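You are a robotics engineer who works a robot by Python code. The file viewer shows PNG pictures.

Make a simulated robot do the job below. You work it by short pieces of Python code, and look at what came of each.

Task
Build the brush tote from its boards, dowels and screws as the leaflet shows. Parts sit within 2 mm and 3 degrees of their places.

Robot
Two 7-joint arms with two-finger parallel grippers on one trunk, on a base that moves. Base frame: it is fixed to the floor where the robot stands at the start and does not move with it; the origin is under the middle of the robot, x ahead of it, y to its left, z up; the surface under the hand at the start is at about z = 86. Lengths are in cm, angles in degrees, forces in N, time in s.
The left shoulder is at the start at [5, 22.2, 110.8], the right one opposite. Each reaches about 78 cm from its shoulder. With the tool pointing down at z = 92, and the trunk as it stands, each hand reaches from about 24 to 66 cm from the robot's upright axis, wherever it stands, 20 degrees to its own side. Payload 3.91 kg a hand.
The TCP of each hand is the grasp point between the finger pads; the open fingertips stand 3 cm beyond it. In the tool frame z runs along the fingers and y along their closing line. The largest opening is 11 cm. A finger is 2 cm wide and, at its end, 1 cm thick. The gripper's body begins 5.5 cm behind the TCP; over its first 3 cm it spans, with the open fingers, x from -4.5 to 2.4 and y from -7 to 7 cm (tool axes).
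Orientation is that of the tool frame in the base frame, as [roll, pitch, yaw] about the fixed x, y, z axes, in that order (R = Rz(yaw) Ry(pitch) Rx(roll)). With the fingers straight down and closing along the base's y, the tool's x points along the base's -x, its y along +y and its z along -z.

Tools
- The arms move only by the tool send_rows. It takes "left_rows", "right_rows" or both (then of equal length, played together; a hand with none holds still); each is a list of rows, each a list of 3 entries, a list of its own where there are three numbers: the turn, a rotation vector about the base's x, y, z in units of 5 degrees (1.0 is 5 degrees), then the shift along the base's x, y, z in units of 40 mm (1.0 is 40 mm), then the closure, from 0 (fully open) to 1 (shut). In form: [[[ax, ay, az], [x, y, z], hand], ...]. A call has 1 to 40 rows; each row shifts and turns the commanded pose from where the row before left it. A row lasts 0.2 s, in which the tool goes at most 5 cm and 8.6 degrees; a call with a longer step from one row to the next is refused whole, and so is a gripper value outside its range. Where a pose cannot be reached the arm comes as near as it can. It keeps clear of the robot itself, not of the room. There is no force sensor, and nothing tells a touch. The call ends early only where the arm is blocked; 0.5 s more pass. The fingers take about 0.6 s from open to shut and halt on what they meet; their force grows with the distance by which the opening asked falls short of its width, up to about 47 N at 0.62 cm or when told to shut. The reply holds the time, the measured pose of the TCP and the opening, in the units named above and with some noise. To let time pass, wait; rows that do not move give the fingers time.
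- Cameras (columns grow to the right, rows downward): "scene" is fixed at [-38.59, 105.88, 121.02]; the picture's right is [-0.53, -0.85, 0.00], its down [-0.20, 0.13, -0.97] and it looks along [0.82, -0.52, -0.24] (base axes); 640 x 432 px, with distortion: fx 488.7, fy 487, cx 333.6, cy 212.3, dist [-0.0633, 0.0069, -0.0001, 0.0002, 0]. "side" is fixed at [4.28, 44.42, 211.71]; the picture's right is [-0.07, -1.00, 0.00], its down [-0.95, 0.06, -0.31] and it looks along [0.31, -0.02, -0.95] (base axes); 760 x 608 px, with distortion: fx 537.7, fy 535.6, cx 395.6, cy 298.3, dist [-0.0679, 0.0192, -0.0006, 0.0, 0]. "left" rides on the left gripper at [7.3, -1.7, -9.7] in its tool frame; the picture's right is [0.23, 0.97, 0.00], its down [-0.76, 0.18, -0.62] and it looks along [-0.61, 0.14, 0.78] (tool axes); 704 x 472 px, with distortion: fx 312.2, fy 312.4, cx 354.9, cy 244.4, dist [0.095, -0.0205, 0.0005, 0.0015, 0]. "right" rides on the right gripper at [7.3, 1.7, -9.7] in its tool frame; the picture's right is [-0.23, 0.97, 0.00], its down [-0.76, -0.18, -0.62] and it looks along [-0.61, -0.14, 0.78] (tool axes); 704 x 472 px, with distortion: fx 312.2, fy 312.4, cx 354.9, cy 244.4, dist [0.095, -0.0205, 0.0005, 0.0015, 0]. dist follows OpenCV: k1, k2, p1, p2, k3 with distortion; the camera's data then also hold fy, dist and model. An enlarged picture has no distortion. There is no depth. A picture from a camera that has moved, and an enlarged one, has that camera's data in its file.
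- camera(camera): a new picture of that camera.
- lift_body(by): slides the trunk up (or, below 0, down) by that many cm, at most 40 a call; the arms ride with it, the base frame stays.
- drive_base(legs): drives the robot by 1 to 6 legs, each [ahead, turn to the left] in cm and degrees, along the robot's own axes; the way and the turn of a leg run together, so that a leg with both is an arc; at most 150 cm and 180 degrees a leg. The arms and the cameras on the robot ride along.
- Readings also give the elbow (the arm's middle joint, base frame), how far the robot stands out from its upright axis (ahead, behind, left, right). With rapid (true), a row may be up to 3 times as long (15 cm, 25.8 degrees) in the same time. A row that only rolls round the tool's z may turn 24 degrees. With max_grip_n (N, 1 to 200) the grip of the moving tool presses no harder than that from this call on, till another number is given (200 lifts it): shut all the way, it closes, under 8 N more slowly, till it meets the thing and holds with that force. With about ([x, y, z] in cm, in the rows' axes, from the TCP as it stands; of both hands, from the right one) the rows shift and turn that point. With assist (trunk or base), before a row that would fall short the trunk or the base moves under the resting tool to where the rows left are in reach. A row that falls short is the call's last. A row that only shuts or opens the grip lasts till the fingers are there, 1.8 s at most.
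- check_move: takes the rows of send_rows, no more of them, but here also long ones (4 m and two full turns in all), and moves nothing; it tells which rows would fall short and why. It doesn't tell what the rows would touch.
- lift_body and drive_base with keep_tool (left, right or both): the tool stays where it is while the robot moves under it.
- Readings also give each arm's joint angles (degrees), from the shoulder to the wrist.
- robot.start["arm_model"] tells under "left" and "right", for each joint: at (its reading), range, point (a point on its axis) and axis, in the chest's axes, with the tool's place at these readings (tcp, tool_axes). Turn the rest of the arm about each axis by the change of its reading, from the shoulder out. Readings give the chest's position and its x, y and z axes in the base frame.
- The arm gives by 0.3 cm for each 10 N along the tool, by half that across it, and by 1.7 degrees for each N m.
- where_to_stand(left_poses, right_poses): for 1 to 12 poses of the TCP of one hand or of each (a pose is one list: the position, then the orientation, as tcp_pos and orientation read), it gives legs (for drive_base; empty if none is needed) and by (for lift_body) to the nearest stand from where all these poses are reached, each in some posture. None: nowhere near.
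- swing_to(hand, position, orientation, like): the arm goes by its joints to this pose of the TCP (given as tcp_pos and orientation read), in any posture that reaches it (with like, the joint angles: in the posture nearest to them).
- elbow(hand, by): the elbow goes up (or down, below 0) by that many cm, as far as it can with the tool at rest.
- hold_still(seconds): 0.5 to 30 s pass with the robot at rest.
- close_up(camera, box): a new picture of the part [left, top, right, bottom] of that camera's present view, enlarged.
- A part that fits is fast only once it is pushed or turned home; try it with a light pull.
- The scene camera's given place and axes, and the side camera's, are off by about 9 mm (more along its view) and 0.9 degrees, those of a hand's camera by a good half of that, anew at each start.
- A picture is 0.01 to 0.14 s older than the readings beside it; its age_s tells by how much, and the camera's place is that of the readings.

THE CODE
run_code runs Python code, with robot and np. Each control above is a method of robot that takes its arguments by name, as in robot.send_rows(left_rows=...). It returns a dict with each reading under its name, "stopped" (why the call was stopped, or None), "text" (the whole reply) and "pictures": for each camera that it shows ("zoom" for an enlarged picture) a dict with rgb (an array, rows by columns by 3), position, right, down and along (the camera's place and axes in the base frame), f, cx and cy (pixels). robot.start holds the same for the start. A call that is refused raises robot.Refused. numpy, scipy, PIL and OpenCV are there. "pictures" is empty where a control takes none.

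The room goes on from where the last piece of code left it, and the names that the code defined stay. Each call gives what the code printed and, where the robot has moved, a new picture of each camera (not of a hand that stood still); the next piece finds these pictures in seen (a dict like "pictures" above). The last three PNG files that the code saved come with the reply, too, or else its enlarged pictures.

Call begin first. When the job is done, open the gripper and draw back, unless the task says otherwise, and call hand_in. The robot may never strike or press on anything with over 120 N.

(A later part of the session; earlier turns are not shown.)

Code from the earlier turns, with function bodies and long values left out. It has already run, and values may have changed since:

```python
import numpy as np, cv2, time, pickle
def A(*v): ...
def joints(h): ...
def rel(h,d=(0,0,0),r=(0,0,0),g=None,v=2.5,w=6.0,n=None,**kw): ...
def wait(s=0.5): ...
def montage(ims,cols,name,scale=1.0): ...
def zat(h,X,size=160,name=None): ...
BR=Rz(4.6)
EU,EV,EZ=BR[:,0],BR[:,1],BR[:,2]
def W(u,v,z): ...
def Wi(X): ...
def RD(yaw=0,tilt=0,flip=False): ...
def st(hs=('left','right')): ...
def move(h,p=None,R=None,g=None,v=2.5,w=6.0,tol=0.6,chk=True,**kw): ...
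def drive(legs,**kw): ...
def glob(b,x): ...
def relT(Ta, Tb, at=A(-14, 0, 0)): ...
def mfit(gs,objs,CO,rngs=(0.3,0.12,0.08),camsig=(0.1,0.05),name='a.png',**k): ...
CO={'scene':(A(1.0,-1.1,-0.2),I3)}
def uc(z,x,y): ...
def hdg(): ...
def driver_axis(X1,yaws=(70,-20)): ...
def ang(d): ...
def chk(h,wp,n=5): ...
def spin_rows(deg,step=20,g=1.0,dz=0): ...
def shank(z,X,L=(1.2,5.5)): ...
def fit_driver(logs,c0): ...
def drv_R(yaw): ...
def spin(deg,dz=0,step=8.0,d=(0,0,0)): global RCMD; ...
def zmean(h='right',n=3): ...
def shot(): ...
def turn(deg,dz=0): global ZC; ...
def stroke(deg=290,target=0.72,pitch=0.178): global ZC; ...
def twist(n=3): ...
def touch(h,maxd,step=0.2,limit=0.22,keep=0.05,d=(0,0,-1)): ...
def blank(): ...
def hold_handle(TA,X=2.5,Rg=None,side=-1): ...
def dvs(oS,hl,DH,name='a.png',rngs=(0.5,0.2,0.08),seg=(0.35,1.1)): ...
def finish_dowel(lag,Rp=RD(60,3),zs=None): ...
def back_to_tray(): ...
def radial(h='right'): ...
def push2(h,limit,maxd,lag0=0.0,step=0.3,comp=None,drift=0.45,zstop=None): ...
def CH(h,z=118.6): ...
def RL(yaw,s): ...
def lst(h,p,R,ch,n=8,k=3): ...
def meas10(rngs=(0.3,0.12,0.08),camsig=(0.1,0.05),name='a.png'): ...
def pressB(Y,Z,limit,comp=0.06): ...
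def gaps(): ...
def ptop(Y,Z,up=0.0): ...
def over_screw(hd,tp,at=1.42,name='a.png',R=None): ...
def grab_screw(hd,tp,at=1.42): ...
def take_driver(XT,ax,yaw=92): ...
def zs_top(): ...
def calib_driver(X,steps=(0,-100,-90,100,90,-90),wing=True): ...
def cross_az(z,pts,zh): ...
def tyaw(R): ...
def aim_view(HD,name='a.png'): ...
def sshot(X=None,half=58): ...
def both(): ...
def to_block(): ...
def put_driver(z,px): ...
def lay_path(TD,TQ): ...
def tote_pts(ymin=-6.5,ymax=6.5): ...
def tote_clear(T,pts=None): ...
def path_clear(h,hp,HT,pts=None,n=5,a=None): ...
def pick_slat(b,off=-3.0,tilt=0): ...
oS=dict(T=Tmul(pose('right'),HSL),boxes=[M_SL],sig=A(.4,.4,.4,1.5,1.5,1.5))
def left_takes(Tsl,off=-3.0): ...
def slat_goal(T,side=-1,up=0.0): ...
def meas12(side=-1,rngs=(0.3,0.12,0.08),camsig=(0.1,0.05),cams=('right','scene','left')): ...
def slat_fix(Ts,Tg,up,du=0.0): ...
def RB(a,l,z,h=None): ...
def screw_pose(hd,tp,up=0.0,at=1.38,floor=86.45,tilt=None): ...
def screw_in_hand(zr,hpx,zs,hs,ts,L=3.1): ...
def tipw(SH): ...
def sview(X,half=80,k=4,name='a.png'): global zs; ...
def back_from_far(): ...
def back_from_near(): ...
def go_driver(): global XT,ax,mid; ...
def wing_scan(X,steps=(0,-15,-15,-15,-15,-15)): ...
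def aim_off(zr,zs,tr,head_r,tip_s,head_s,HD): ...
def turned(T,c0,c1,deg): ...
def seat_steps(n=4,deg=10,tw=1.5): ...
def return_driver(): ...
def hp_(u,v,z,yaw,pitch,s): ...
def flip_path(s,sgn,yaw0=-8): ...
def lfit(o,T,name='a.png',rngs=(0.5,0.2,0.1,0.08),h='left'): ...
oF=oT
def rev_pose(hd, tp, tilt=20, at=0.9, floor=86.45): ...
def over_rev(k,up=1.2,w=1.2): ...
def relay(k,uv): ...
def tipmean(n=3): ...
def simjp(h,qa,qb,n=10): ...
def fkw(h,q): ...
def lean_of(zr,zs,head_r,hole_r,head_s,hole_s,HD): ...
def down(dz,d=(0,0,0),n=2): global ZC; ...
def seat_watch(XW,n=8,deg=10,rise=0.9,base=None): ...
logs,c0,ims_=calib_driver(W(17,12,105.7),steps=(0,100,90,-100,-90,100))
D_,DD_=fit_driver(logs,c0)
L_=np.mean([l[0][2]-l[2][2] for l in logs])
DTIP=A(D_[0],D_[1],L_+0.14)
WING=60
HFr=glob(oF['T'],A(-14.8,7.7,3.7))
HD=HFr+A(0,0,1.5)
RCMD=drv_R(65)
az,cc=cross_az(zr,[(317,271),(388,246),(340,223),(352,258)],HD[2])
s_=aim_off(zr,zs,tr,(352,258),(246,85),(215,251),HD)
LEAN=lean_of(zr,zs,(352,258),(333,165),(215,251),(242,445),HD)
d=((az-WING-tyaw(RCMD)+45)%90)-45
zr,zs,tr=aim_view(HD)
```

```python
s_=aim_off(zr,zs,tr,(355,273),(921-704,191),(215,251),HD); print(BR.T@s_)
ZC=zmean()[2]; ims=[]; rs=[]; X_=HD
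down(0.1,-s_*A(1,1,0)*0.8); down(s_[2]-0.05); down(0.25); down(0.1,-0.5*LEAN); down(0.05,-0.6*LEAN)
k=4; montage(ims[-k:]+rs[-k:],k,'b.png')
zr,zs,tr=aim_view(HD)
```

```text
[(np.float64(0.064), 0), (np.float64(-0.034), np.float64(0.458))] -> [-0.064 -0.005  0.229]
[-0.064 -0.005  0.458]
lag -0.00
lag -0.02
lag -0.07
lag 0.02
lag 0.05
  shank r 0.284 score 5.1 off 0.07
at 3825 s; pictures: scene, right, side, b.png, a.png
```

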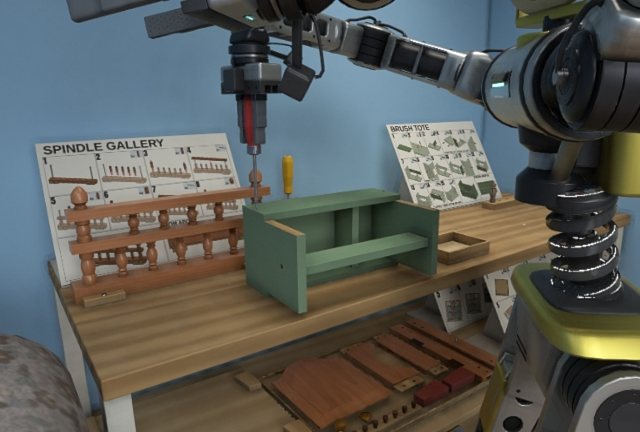

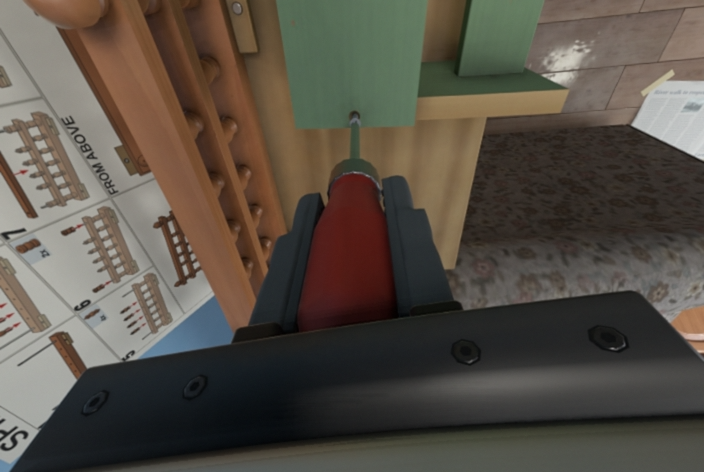

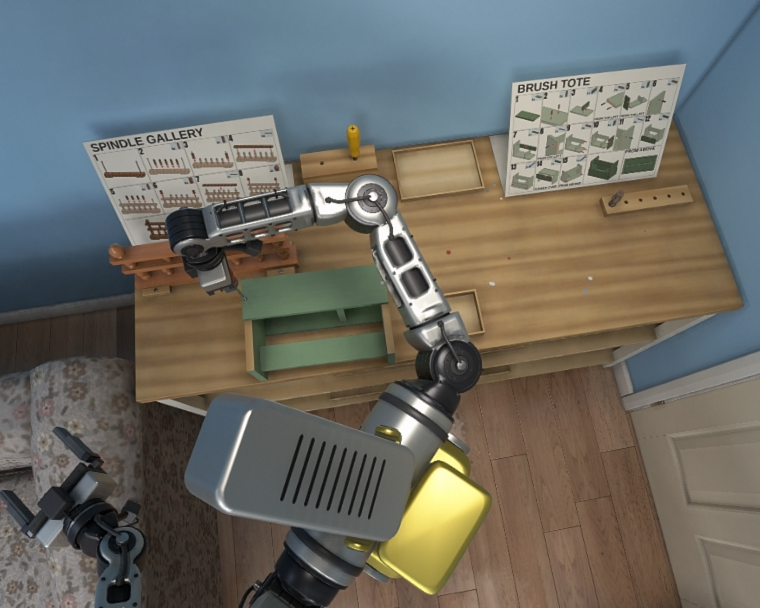

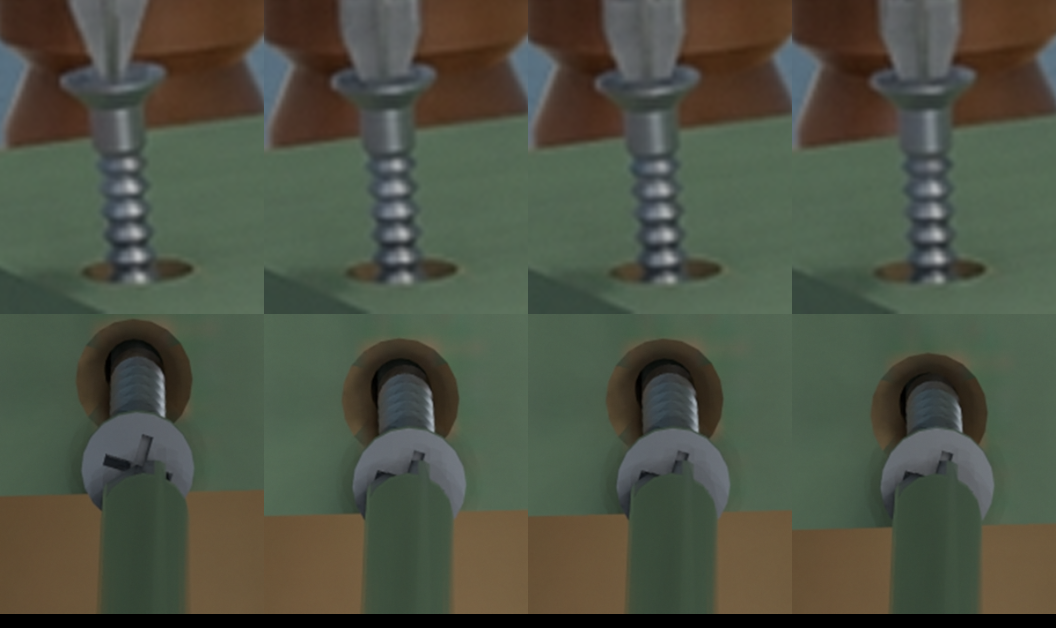

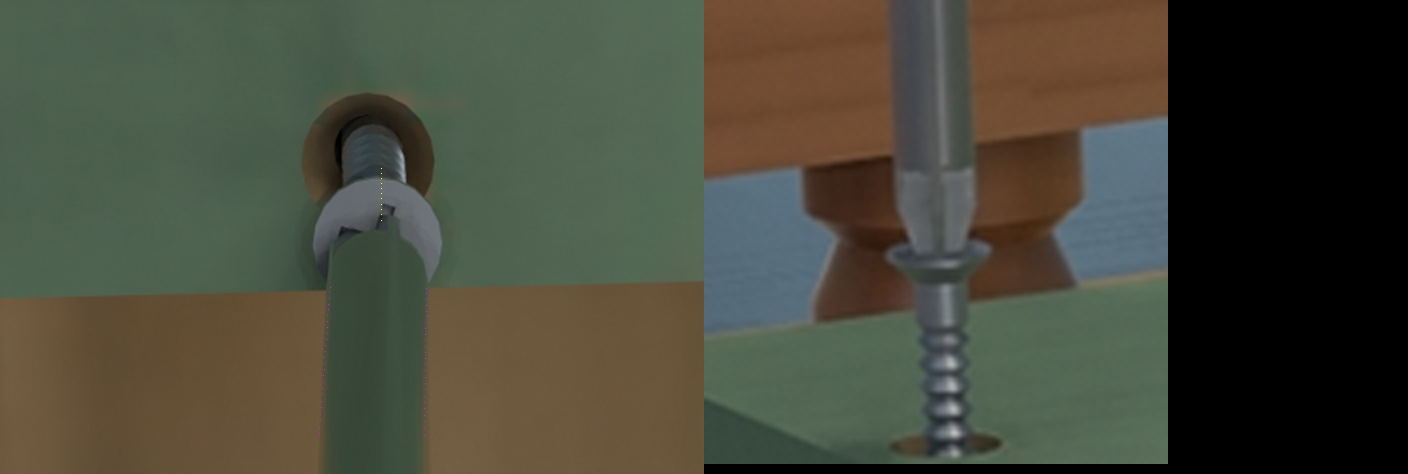

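```python
ims=[];rs=[]
down(0.15); down(0.15)
q7=joints('right')[6]
turn(-72,-0.05); both(); turn(-(142-q7-72),-0.08); both()
k=min(4,len(ims)); montage(ims[-k:]+rs[-k:],k,'a.png')
```

```text
lag 0.19
lag 0.46
q7 68 lag 0.53 twist 0.2 tilt [ 0.1 -0.1] tip [ 15.46  31.86 102.57]
q7 139 lag 0.55 twist 0.1 tilt [ 0.1 -0.3] tip [ 15.56  31.83 102.52]
at 3833 s; pictures: scene, right, side, a.png
```

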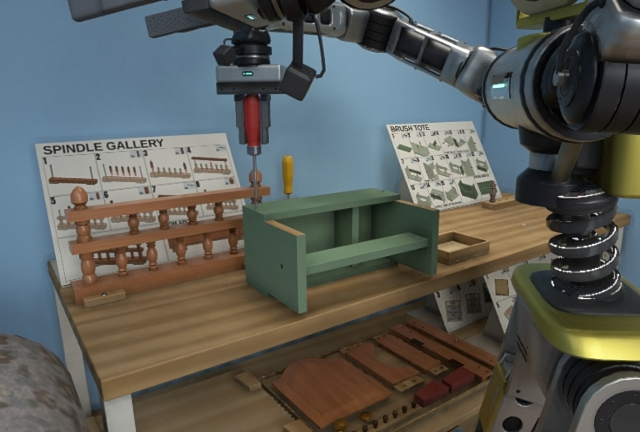

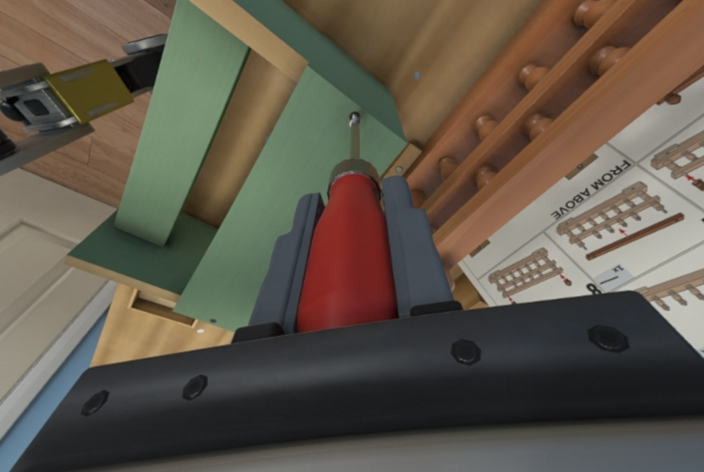

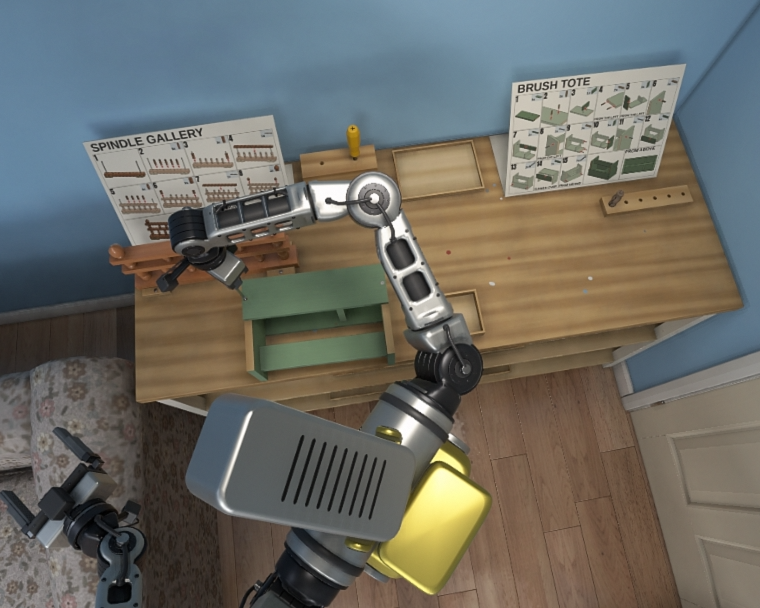

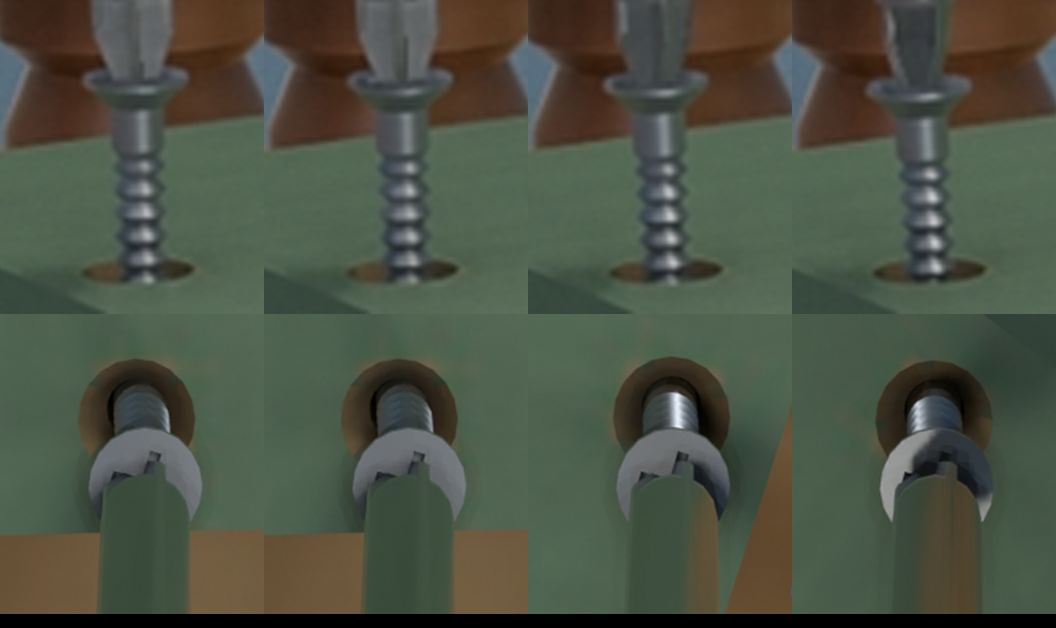

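```python
stroke(target=0.6); both(); stroke(target=0.75); both()
k=min(4,len(ims)); montage(ims[-k:]+rs[-k:],k,'a.png')
```

```text
q7 142 lag 0.65 twist -0.0 tilt [ 0.1 -0.2] tip [ 15.5   31.85 102.29]
q7 142 lag 0.83 twist -0.2 tilt [ 0.1 -0.3] tip [ 15.55  31.78 102.18]
at 3865 s; pictures: scene, right, side, a.png
```

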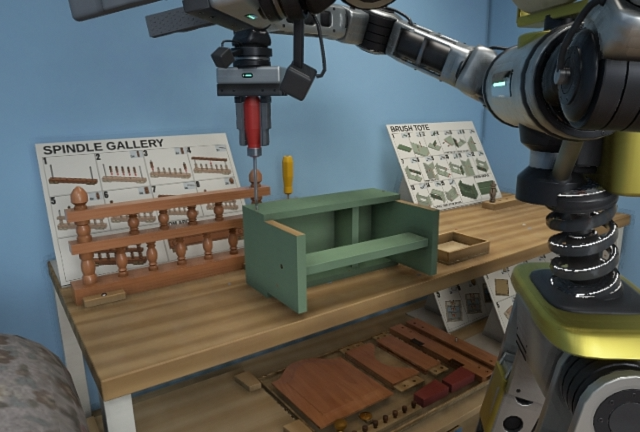

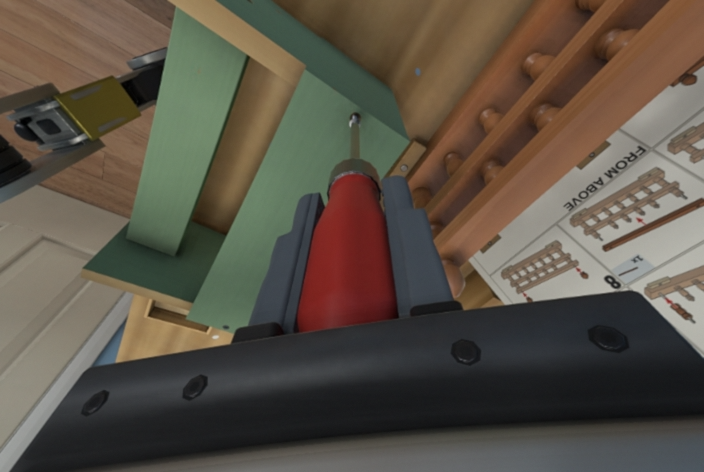

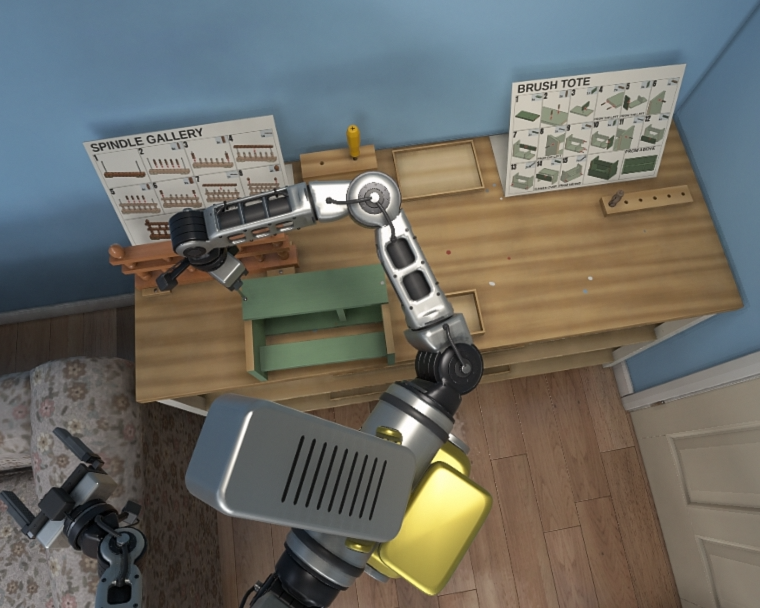

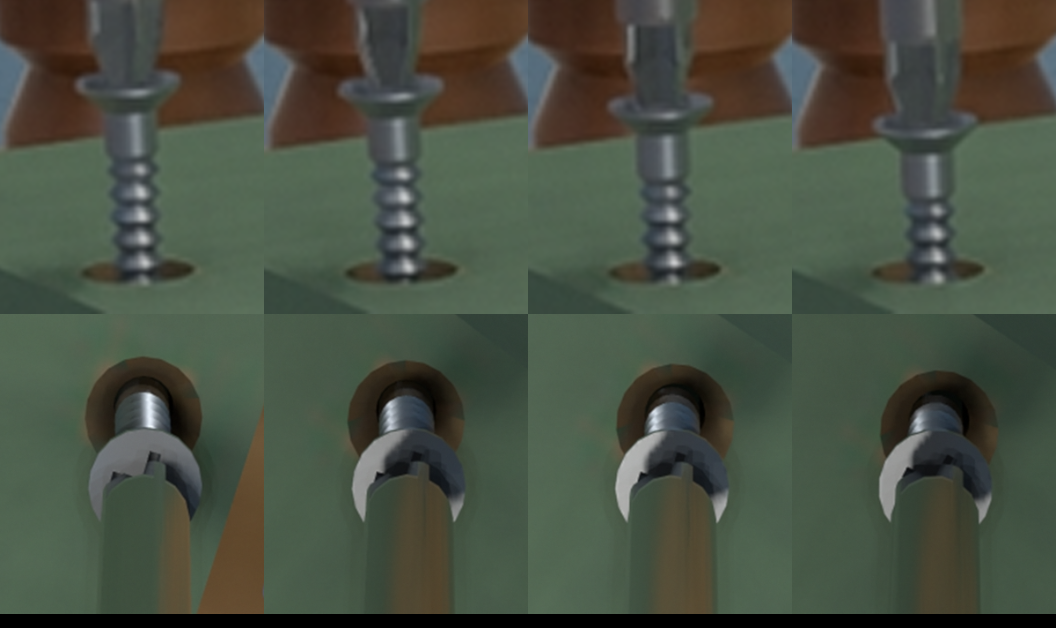

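```python
for t in (0.9,1.05,1.2,1.3): stroke(target=t); both()
k=5; montage(ims[-k:]+rs[-k:],k,'a.png')
```

```text
q7 142 lag 0.79 twist -0.4 tilt [ 0.3 -0.1] tip [ 15.59  31.85 101.97]
q7 142 lag 1.08 twist -0.2 tilt [ 0.5 -0.5] tip [ 15.58  31.86 101.92]
q7 142 lag 1.20 twist -0.4 tilt [ 0.5 -0.3] tip [ 15.66  31.87 101.75]
q7 142 lag 1.33 twist 0.1 tilt [ 0.4 -0.4] tip [ 15.56  31.93 101.63]
at 3929 s; pictures: scene, right, side, a.png
```

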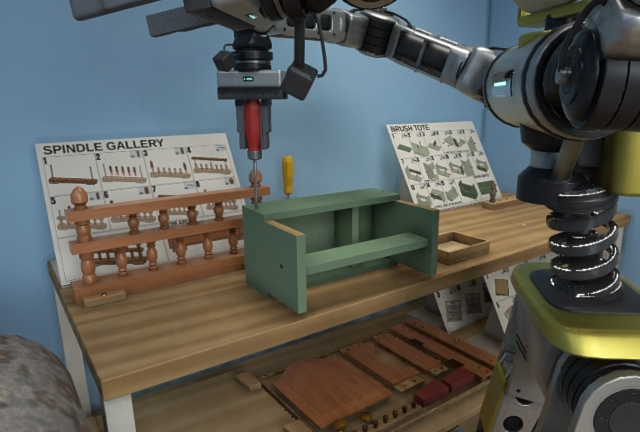

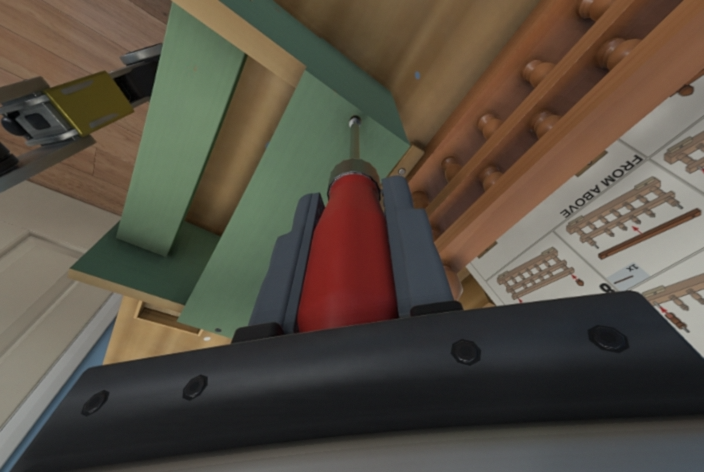

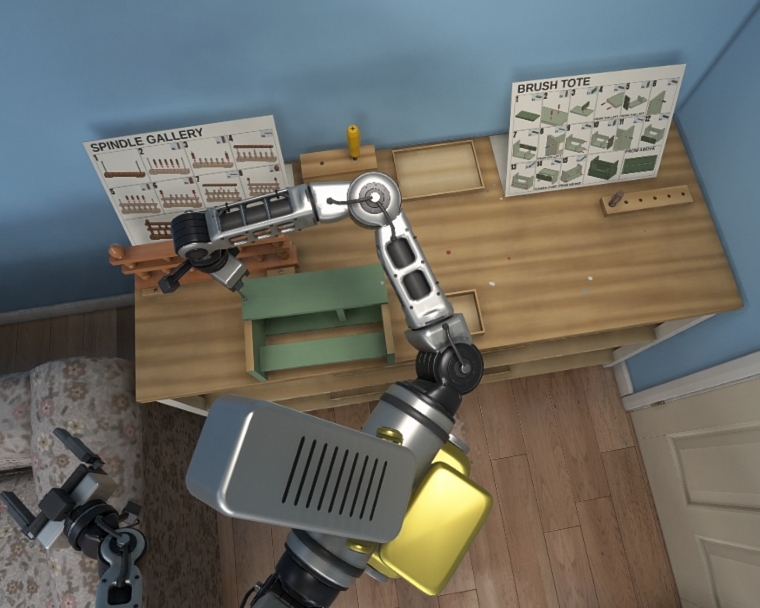

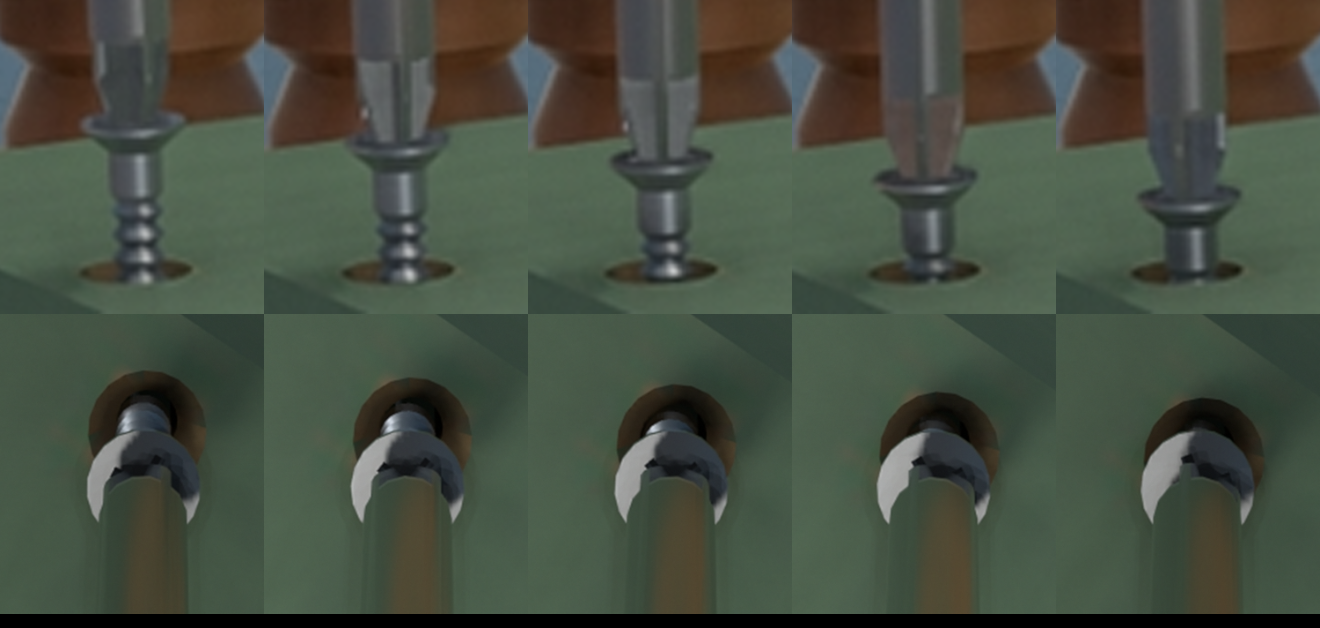

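```python
for t in (1.35,1.4,1.4): stroke(target=t); both()
k=4; montage(ims[-k:]+rs[-k:],k,'a.png')
```

```text
q7 142 lag 1.26 twist 0.1 tilt [ 0.6 -0.4] tip [ 15.57  31.84 101.41]
q7 143 lag 1.35 twist -0.2 tilt [ 0.6 -0.2] tip [ 15.49  31.96 101.33]
q7 142 lag 1.43 twist -0.1 tilt [ 0.5 -0.1] tip [ 15.45  31.98 101.26]
at 3977 s; pictures: scene, right, side, a.png
```

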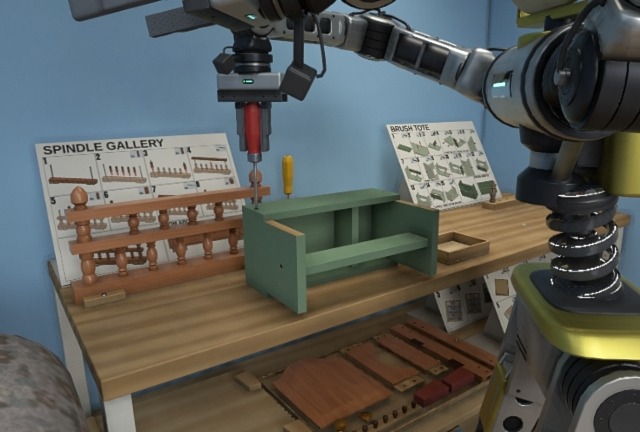

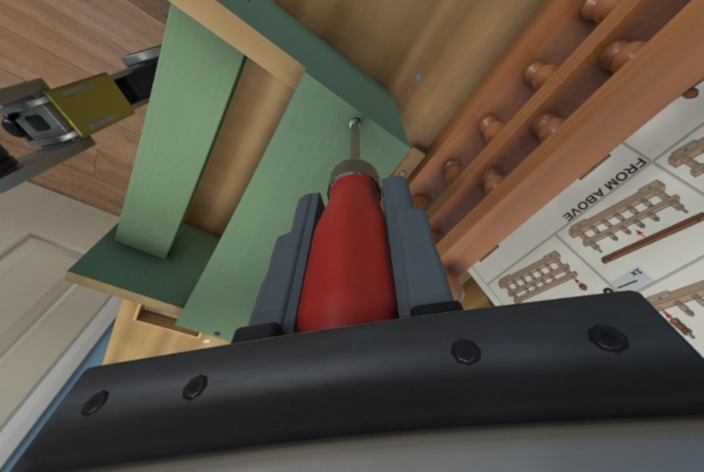

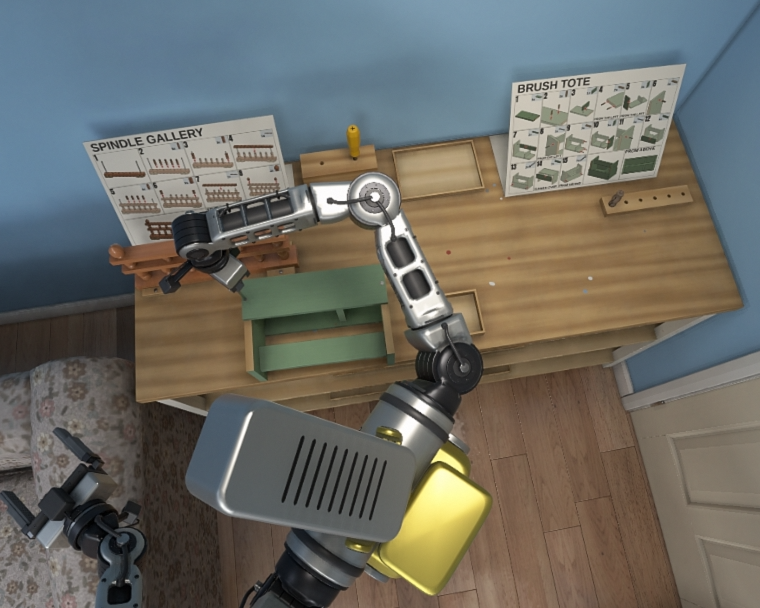

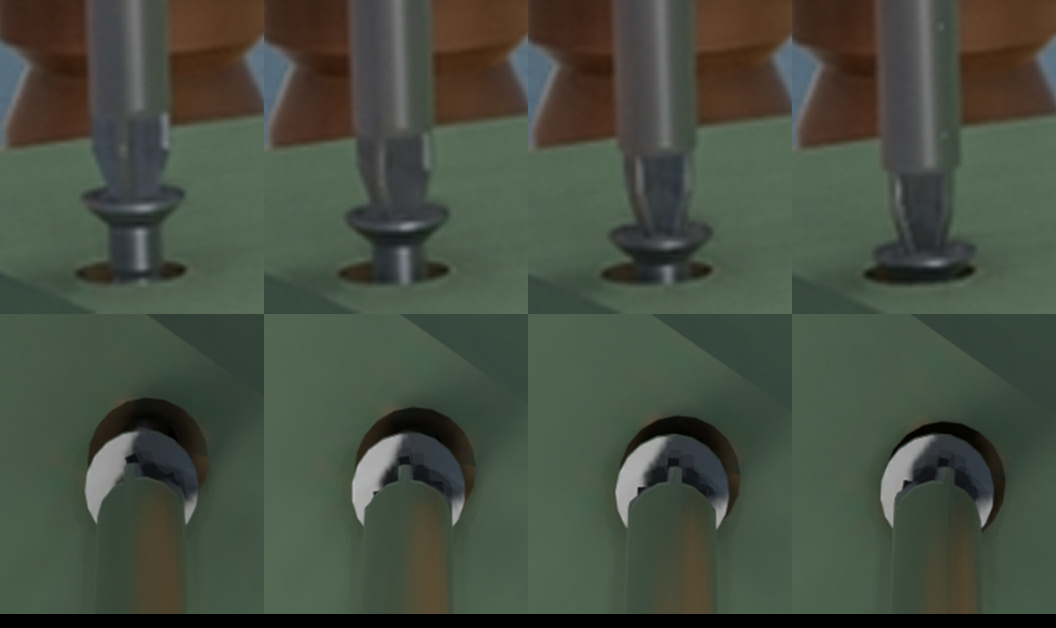

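```python
stroke(deg=270,target=1.4); both()
spin(170); wait(); print(zmean()[2]-ZC, joints('right')[6]); both()
XW=glob(oF['T'],A(15.6,0,20)); print(Wi(XW))
seat_watch(XW,n=8,deg=10,rise=1.0)
```

```text
q7 122 lag 1.42 twist -0.2 tilt [ 0.6 -0.3] tip [ 15.52  31.94 101.06]
1.4101399538428012 -44.5
[-1.665  1.982 93.672]
q7 -36 lag 1.39 twist -0.21 shift (np.int64(0), np.int64(0)) (1.00)
q7 -25 lag 1.35 twist -0.41 shift (np.int64(0), np.int64(0)) (1.00)
q7 -16 lag 1.38 twist 0.08 shift (np.int64(0), np.int64(0)) (1.00)
q7 -6 lag 1.38 twist 0.00 shift (np.int64(0), np.int64(0)) (1.00)
q7 4 lag 1.40 twist 0.02 shift (np.int64(0), np.int64(0)) (1.00)
q7 14 lag 1.38 twist 0.02 shift (np.int64(0), np.int64(0)) (1.00)
q7 23 lag 1.30 twist 0.03 shift (np.int64(0), np.int64(0)) (1.00)
q7 34 lag 1.38 twist -0.11 shift (np.int64(0), np.int64(0)) (1.00)
at 4008 s; pictures: scene, right, side, a.png
```

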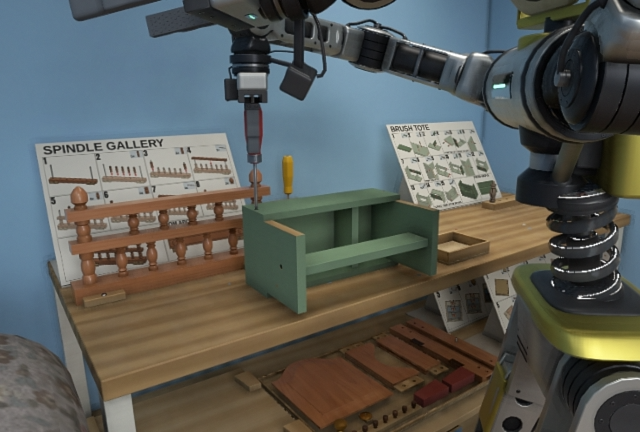

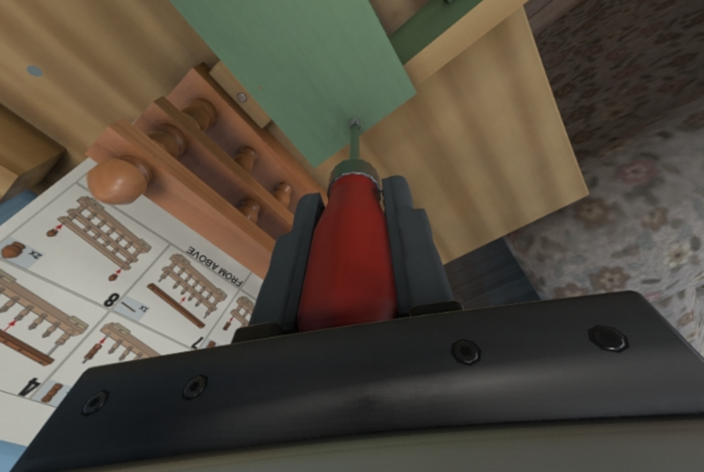

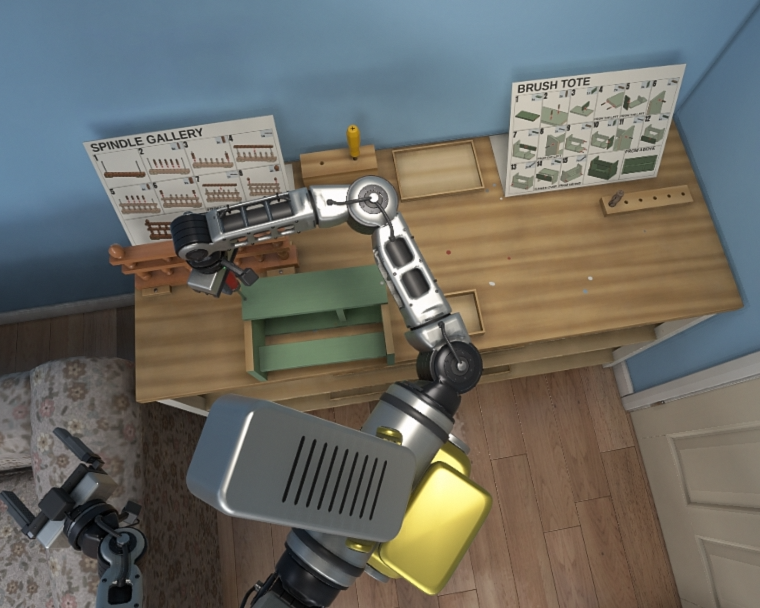

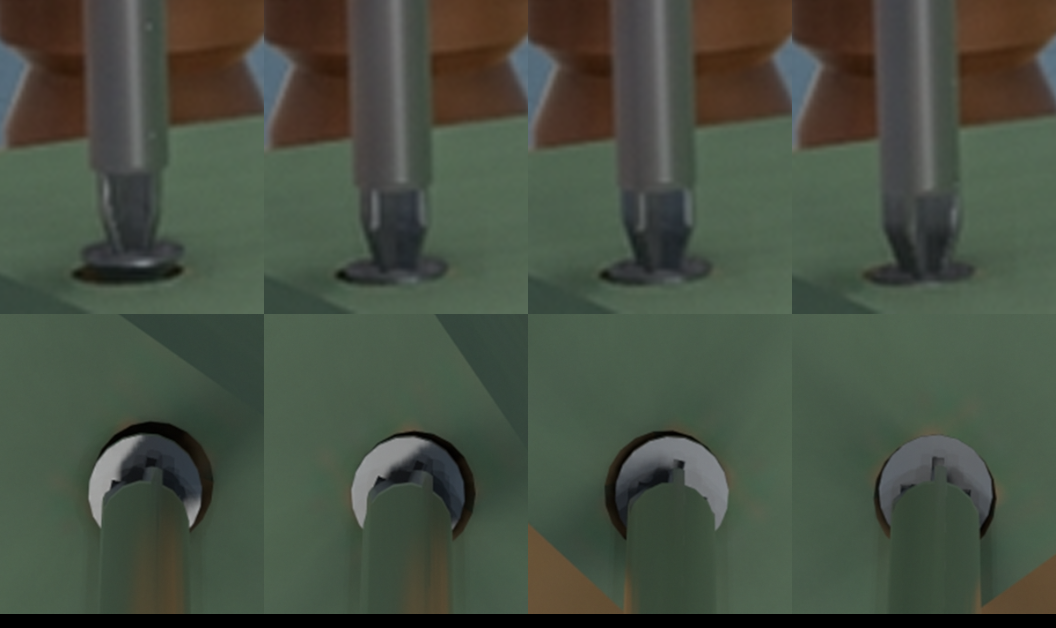

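```python
seat_watch(XW,n=11,deg=7,rise=0.85,base=0.0)
```

```text
q7 40 lag 1.37 twist -0.32 shift (np.int64(0), np.int64(0)) (1.00)
q7 47 lag 1.35 twist -0.06 shift (np.int64(0), np.int64(0)) (1.00)
q7 54 lag 1.31 twist -0.10 shift (np.int64(0), np.int64(0)) (1.00)
q7 61 lag 1.28 twist -0.01 shift (np.int64(0), np.int64(0)) (1.00)
q7 68 lag 1.30 twist -0.16 shift (np.int64(0), np.int64(0)) (1.00)
q7 75 lag 1.33 twist 0.06 shift (np.int64(0), np.int64(0)) (1.00)
q7 81 lag 1.36 twist 0.43 shift (np.int64(0), np.int64(0)) (1.00)
q7 88 lag 1.34 twist 0.72 shift (np.int64(0), np.int64(0)) (1.00)
q7 95 lag 1.31 twist 0.56 shift (np.int64(0), np.int64(0)) (1.00)
q7 102 lag 1.29 twist 0.90 shift (np.int64(2), np.int64(0)) (1.00)
at 4019 s; pictures: scene, right, side, a.png
```

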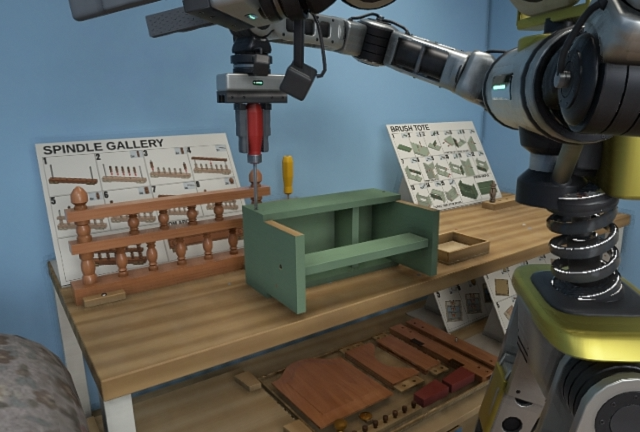

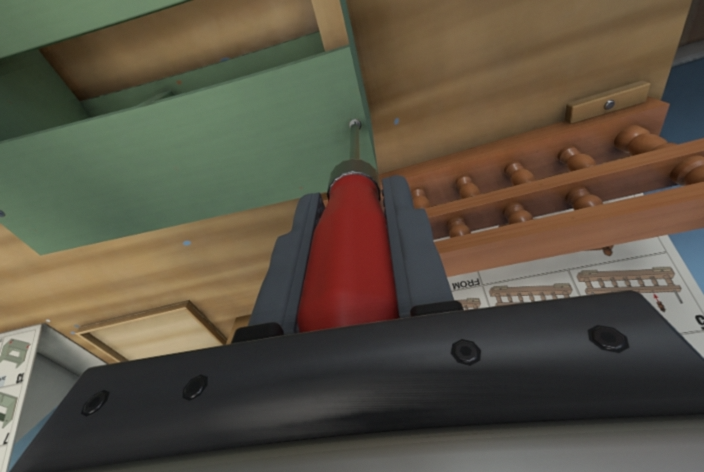

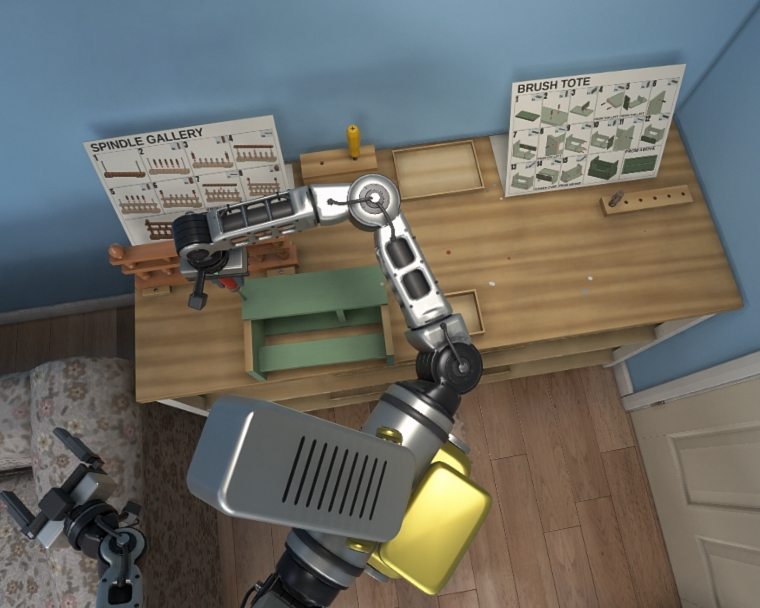

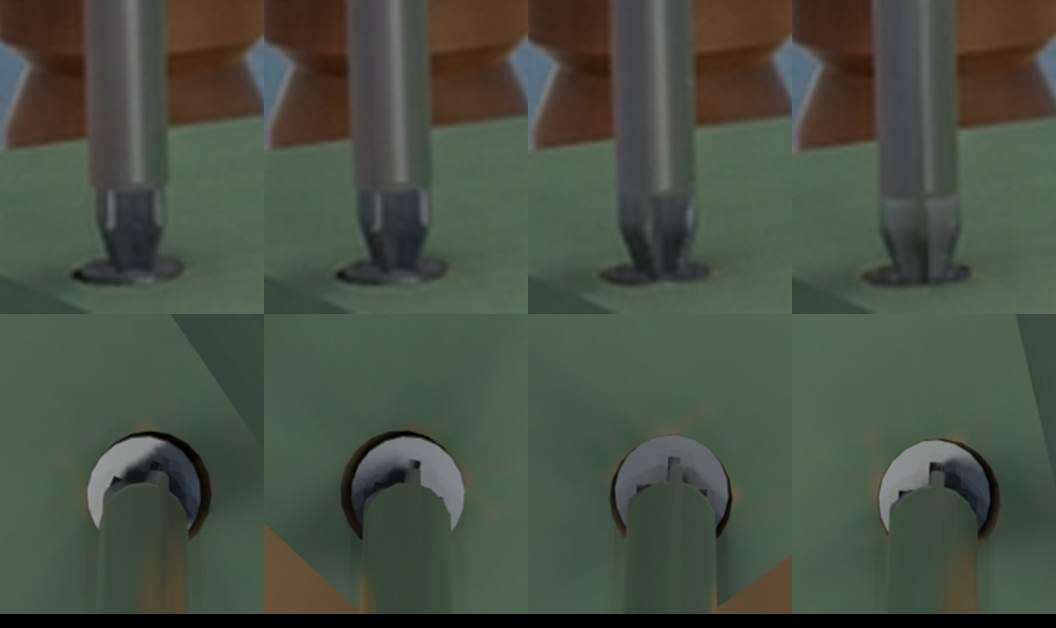

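```python
seat_watch(XW,n=2,deg=3,rise=1.6,base=0.0)
```

```text
q7 104 lag 1.27 twist 0.91 shift (np.int64(2), np.int64(0)) (1.00)
q7 108 lag 1.39 twist 0.97 shift (np.int64(4), np.int64(0)) (0.99)
at 4022 s; pictures: scene, right, side, a.png
```

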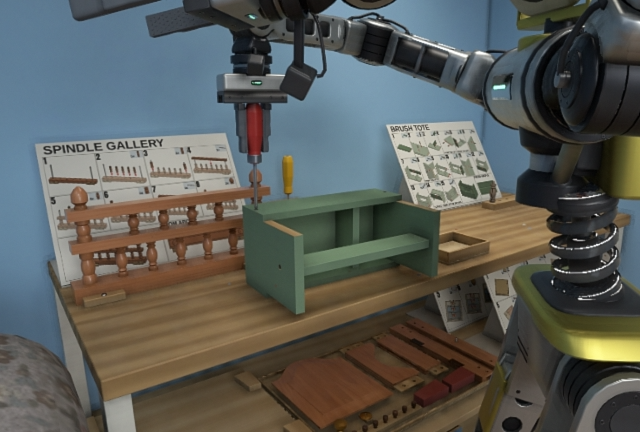

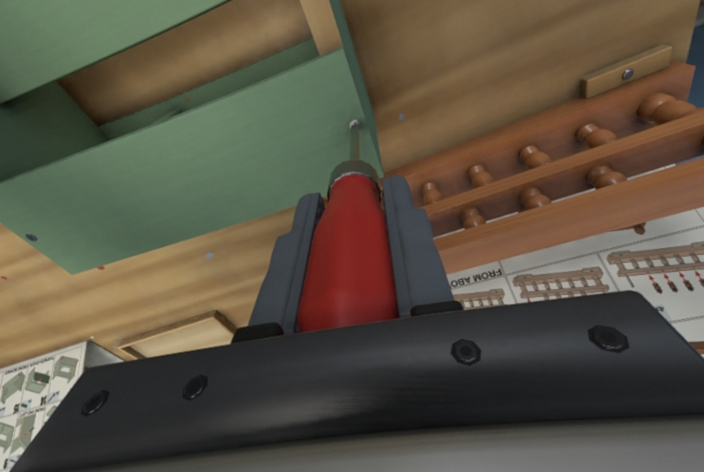

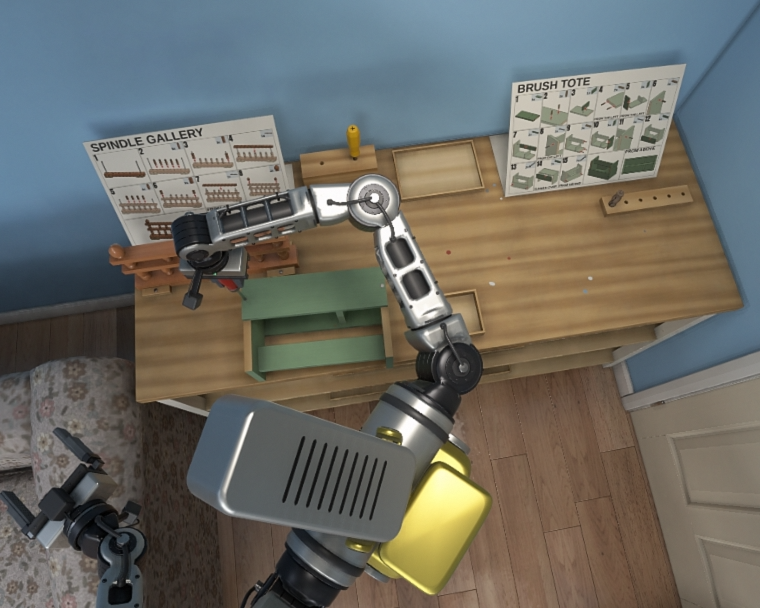

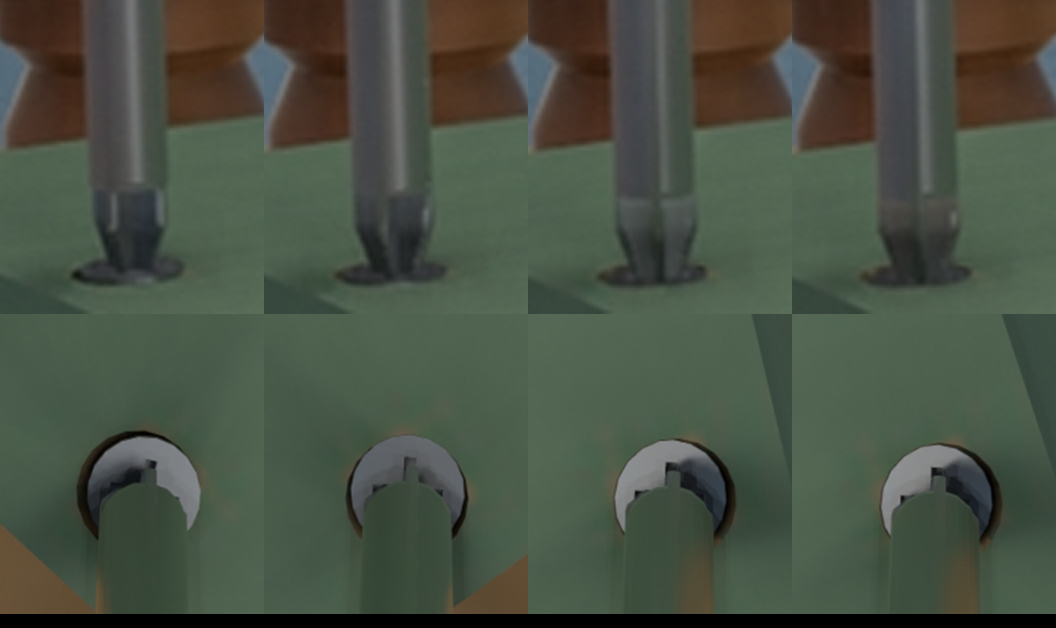

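```python
spin(3); down(-0.8); down(-1.2); rel('right',(0,0,3.0),v=1.5); wait(); st(('right',))
T=oF['T']
gs=[[zat('right',glob(T,A(-10,6.5,3)),330)],[zat('scene',glob(T,A(-10,6.5,4)),130),zat('scene',glob(T,A(8,6.5,8)),130)]]
Ts=mfit(gs,[oF,oS],CO,rngs=(0.6,0.3,0.12,0.08),camsig=(0.1,0.05)); Tg=slat_goal(Ts[0],1)
for nm,x in (('a',-14.8),('b',14.8)): print(nm,end=''); relT(Tg,Ts[1],at=A(x,0,0))
z=zat('right',HFr,60,name='b.png')
```

```text
lag 0.53
lag -0.01
right uvz [ 15.66  31.83 118.18] z [ 0.01   0.004 -1.   ] x [-0.989  0.147 -0.009] w 2.67 q [ 115.   30. -101.   81.  111.  -96.  105.] elb [ 17.   3. 134.]
  jfit edges 906 pins 0 holes 0 med 0.005 inl 0.94
a  off [-0.084  0.049  0.02 ] turn [-0.04 -0.06 -0.15]
b  off [-0.007  0.045 -0.001] turn [-0.04 -0.06 -0.15]
at 4026 s; pictures: scene, right, side, a.png, b.png
```

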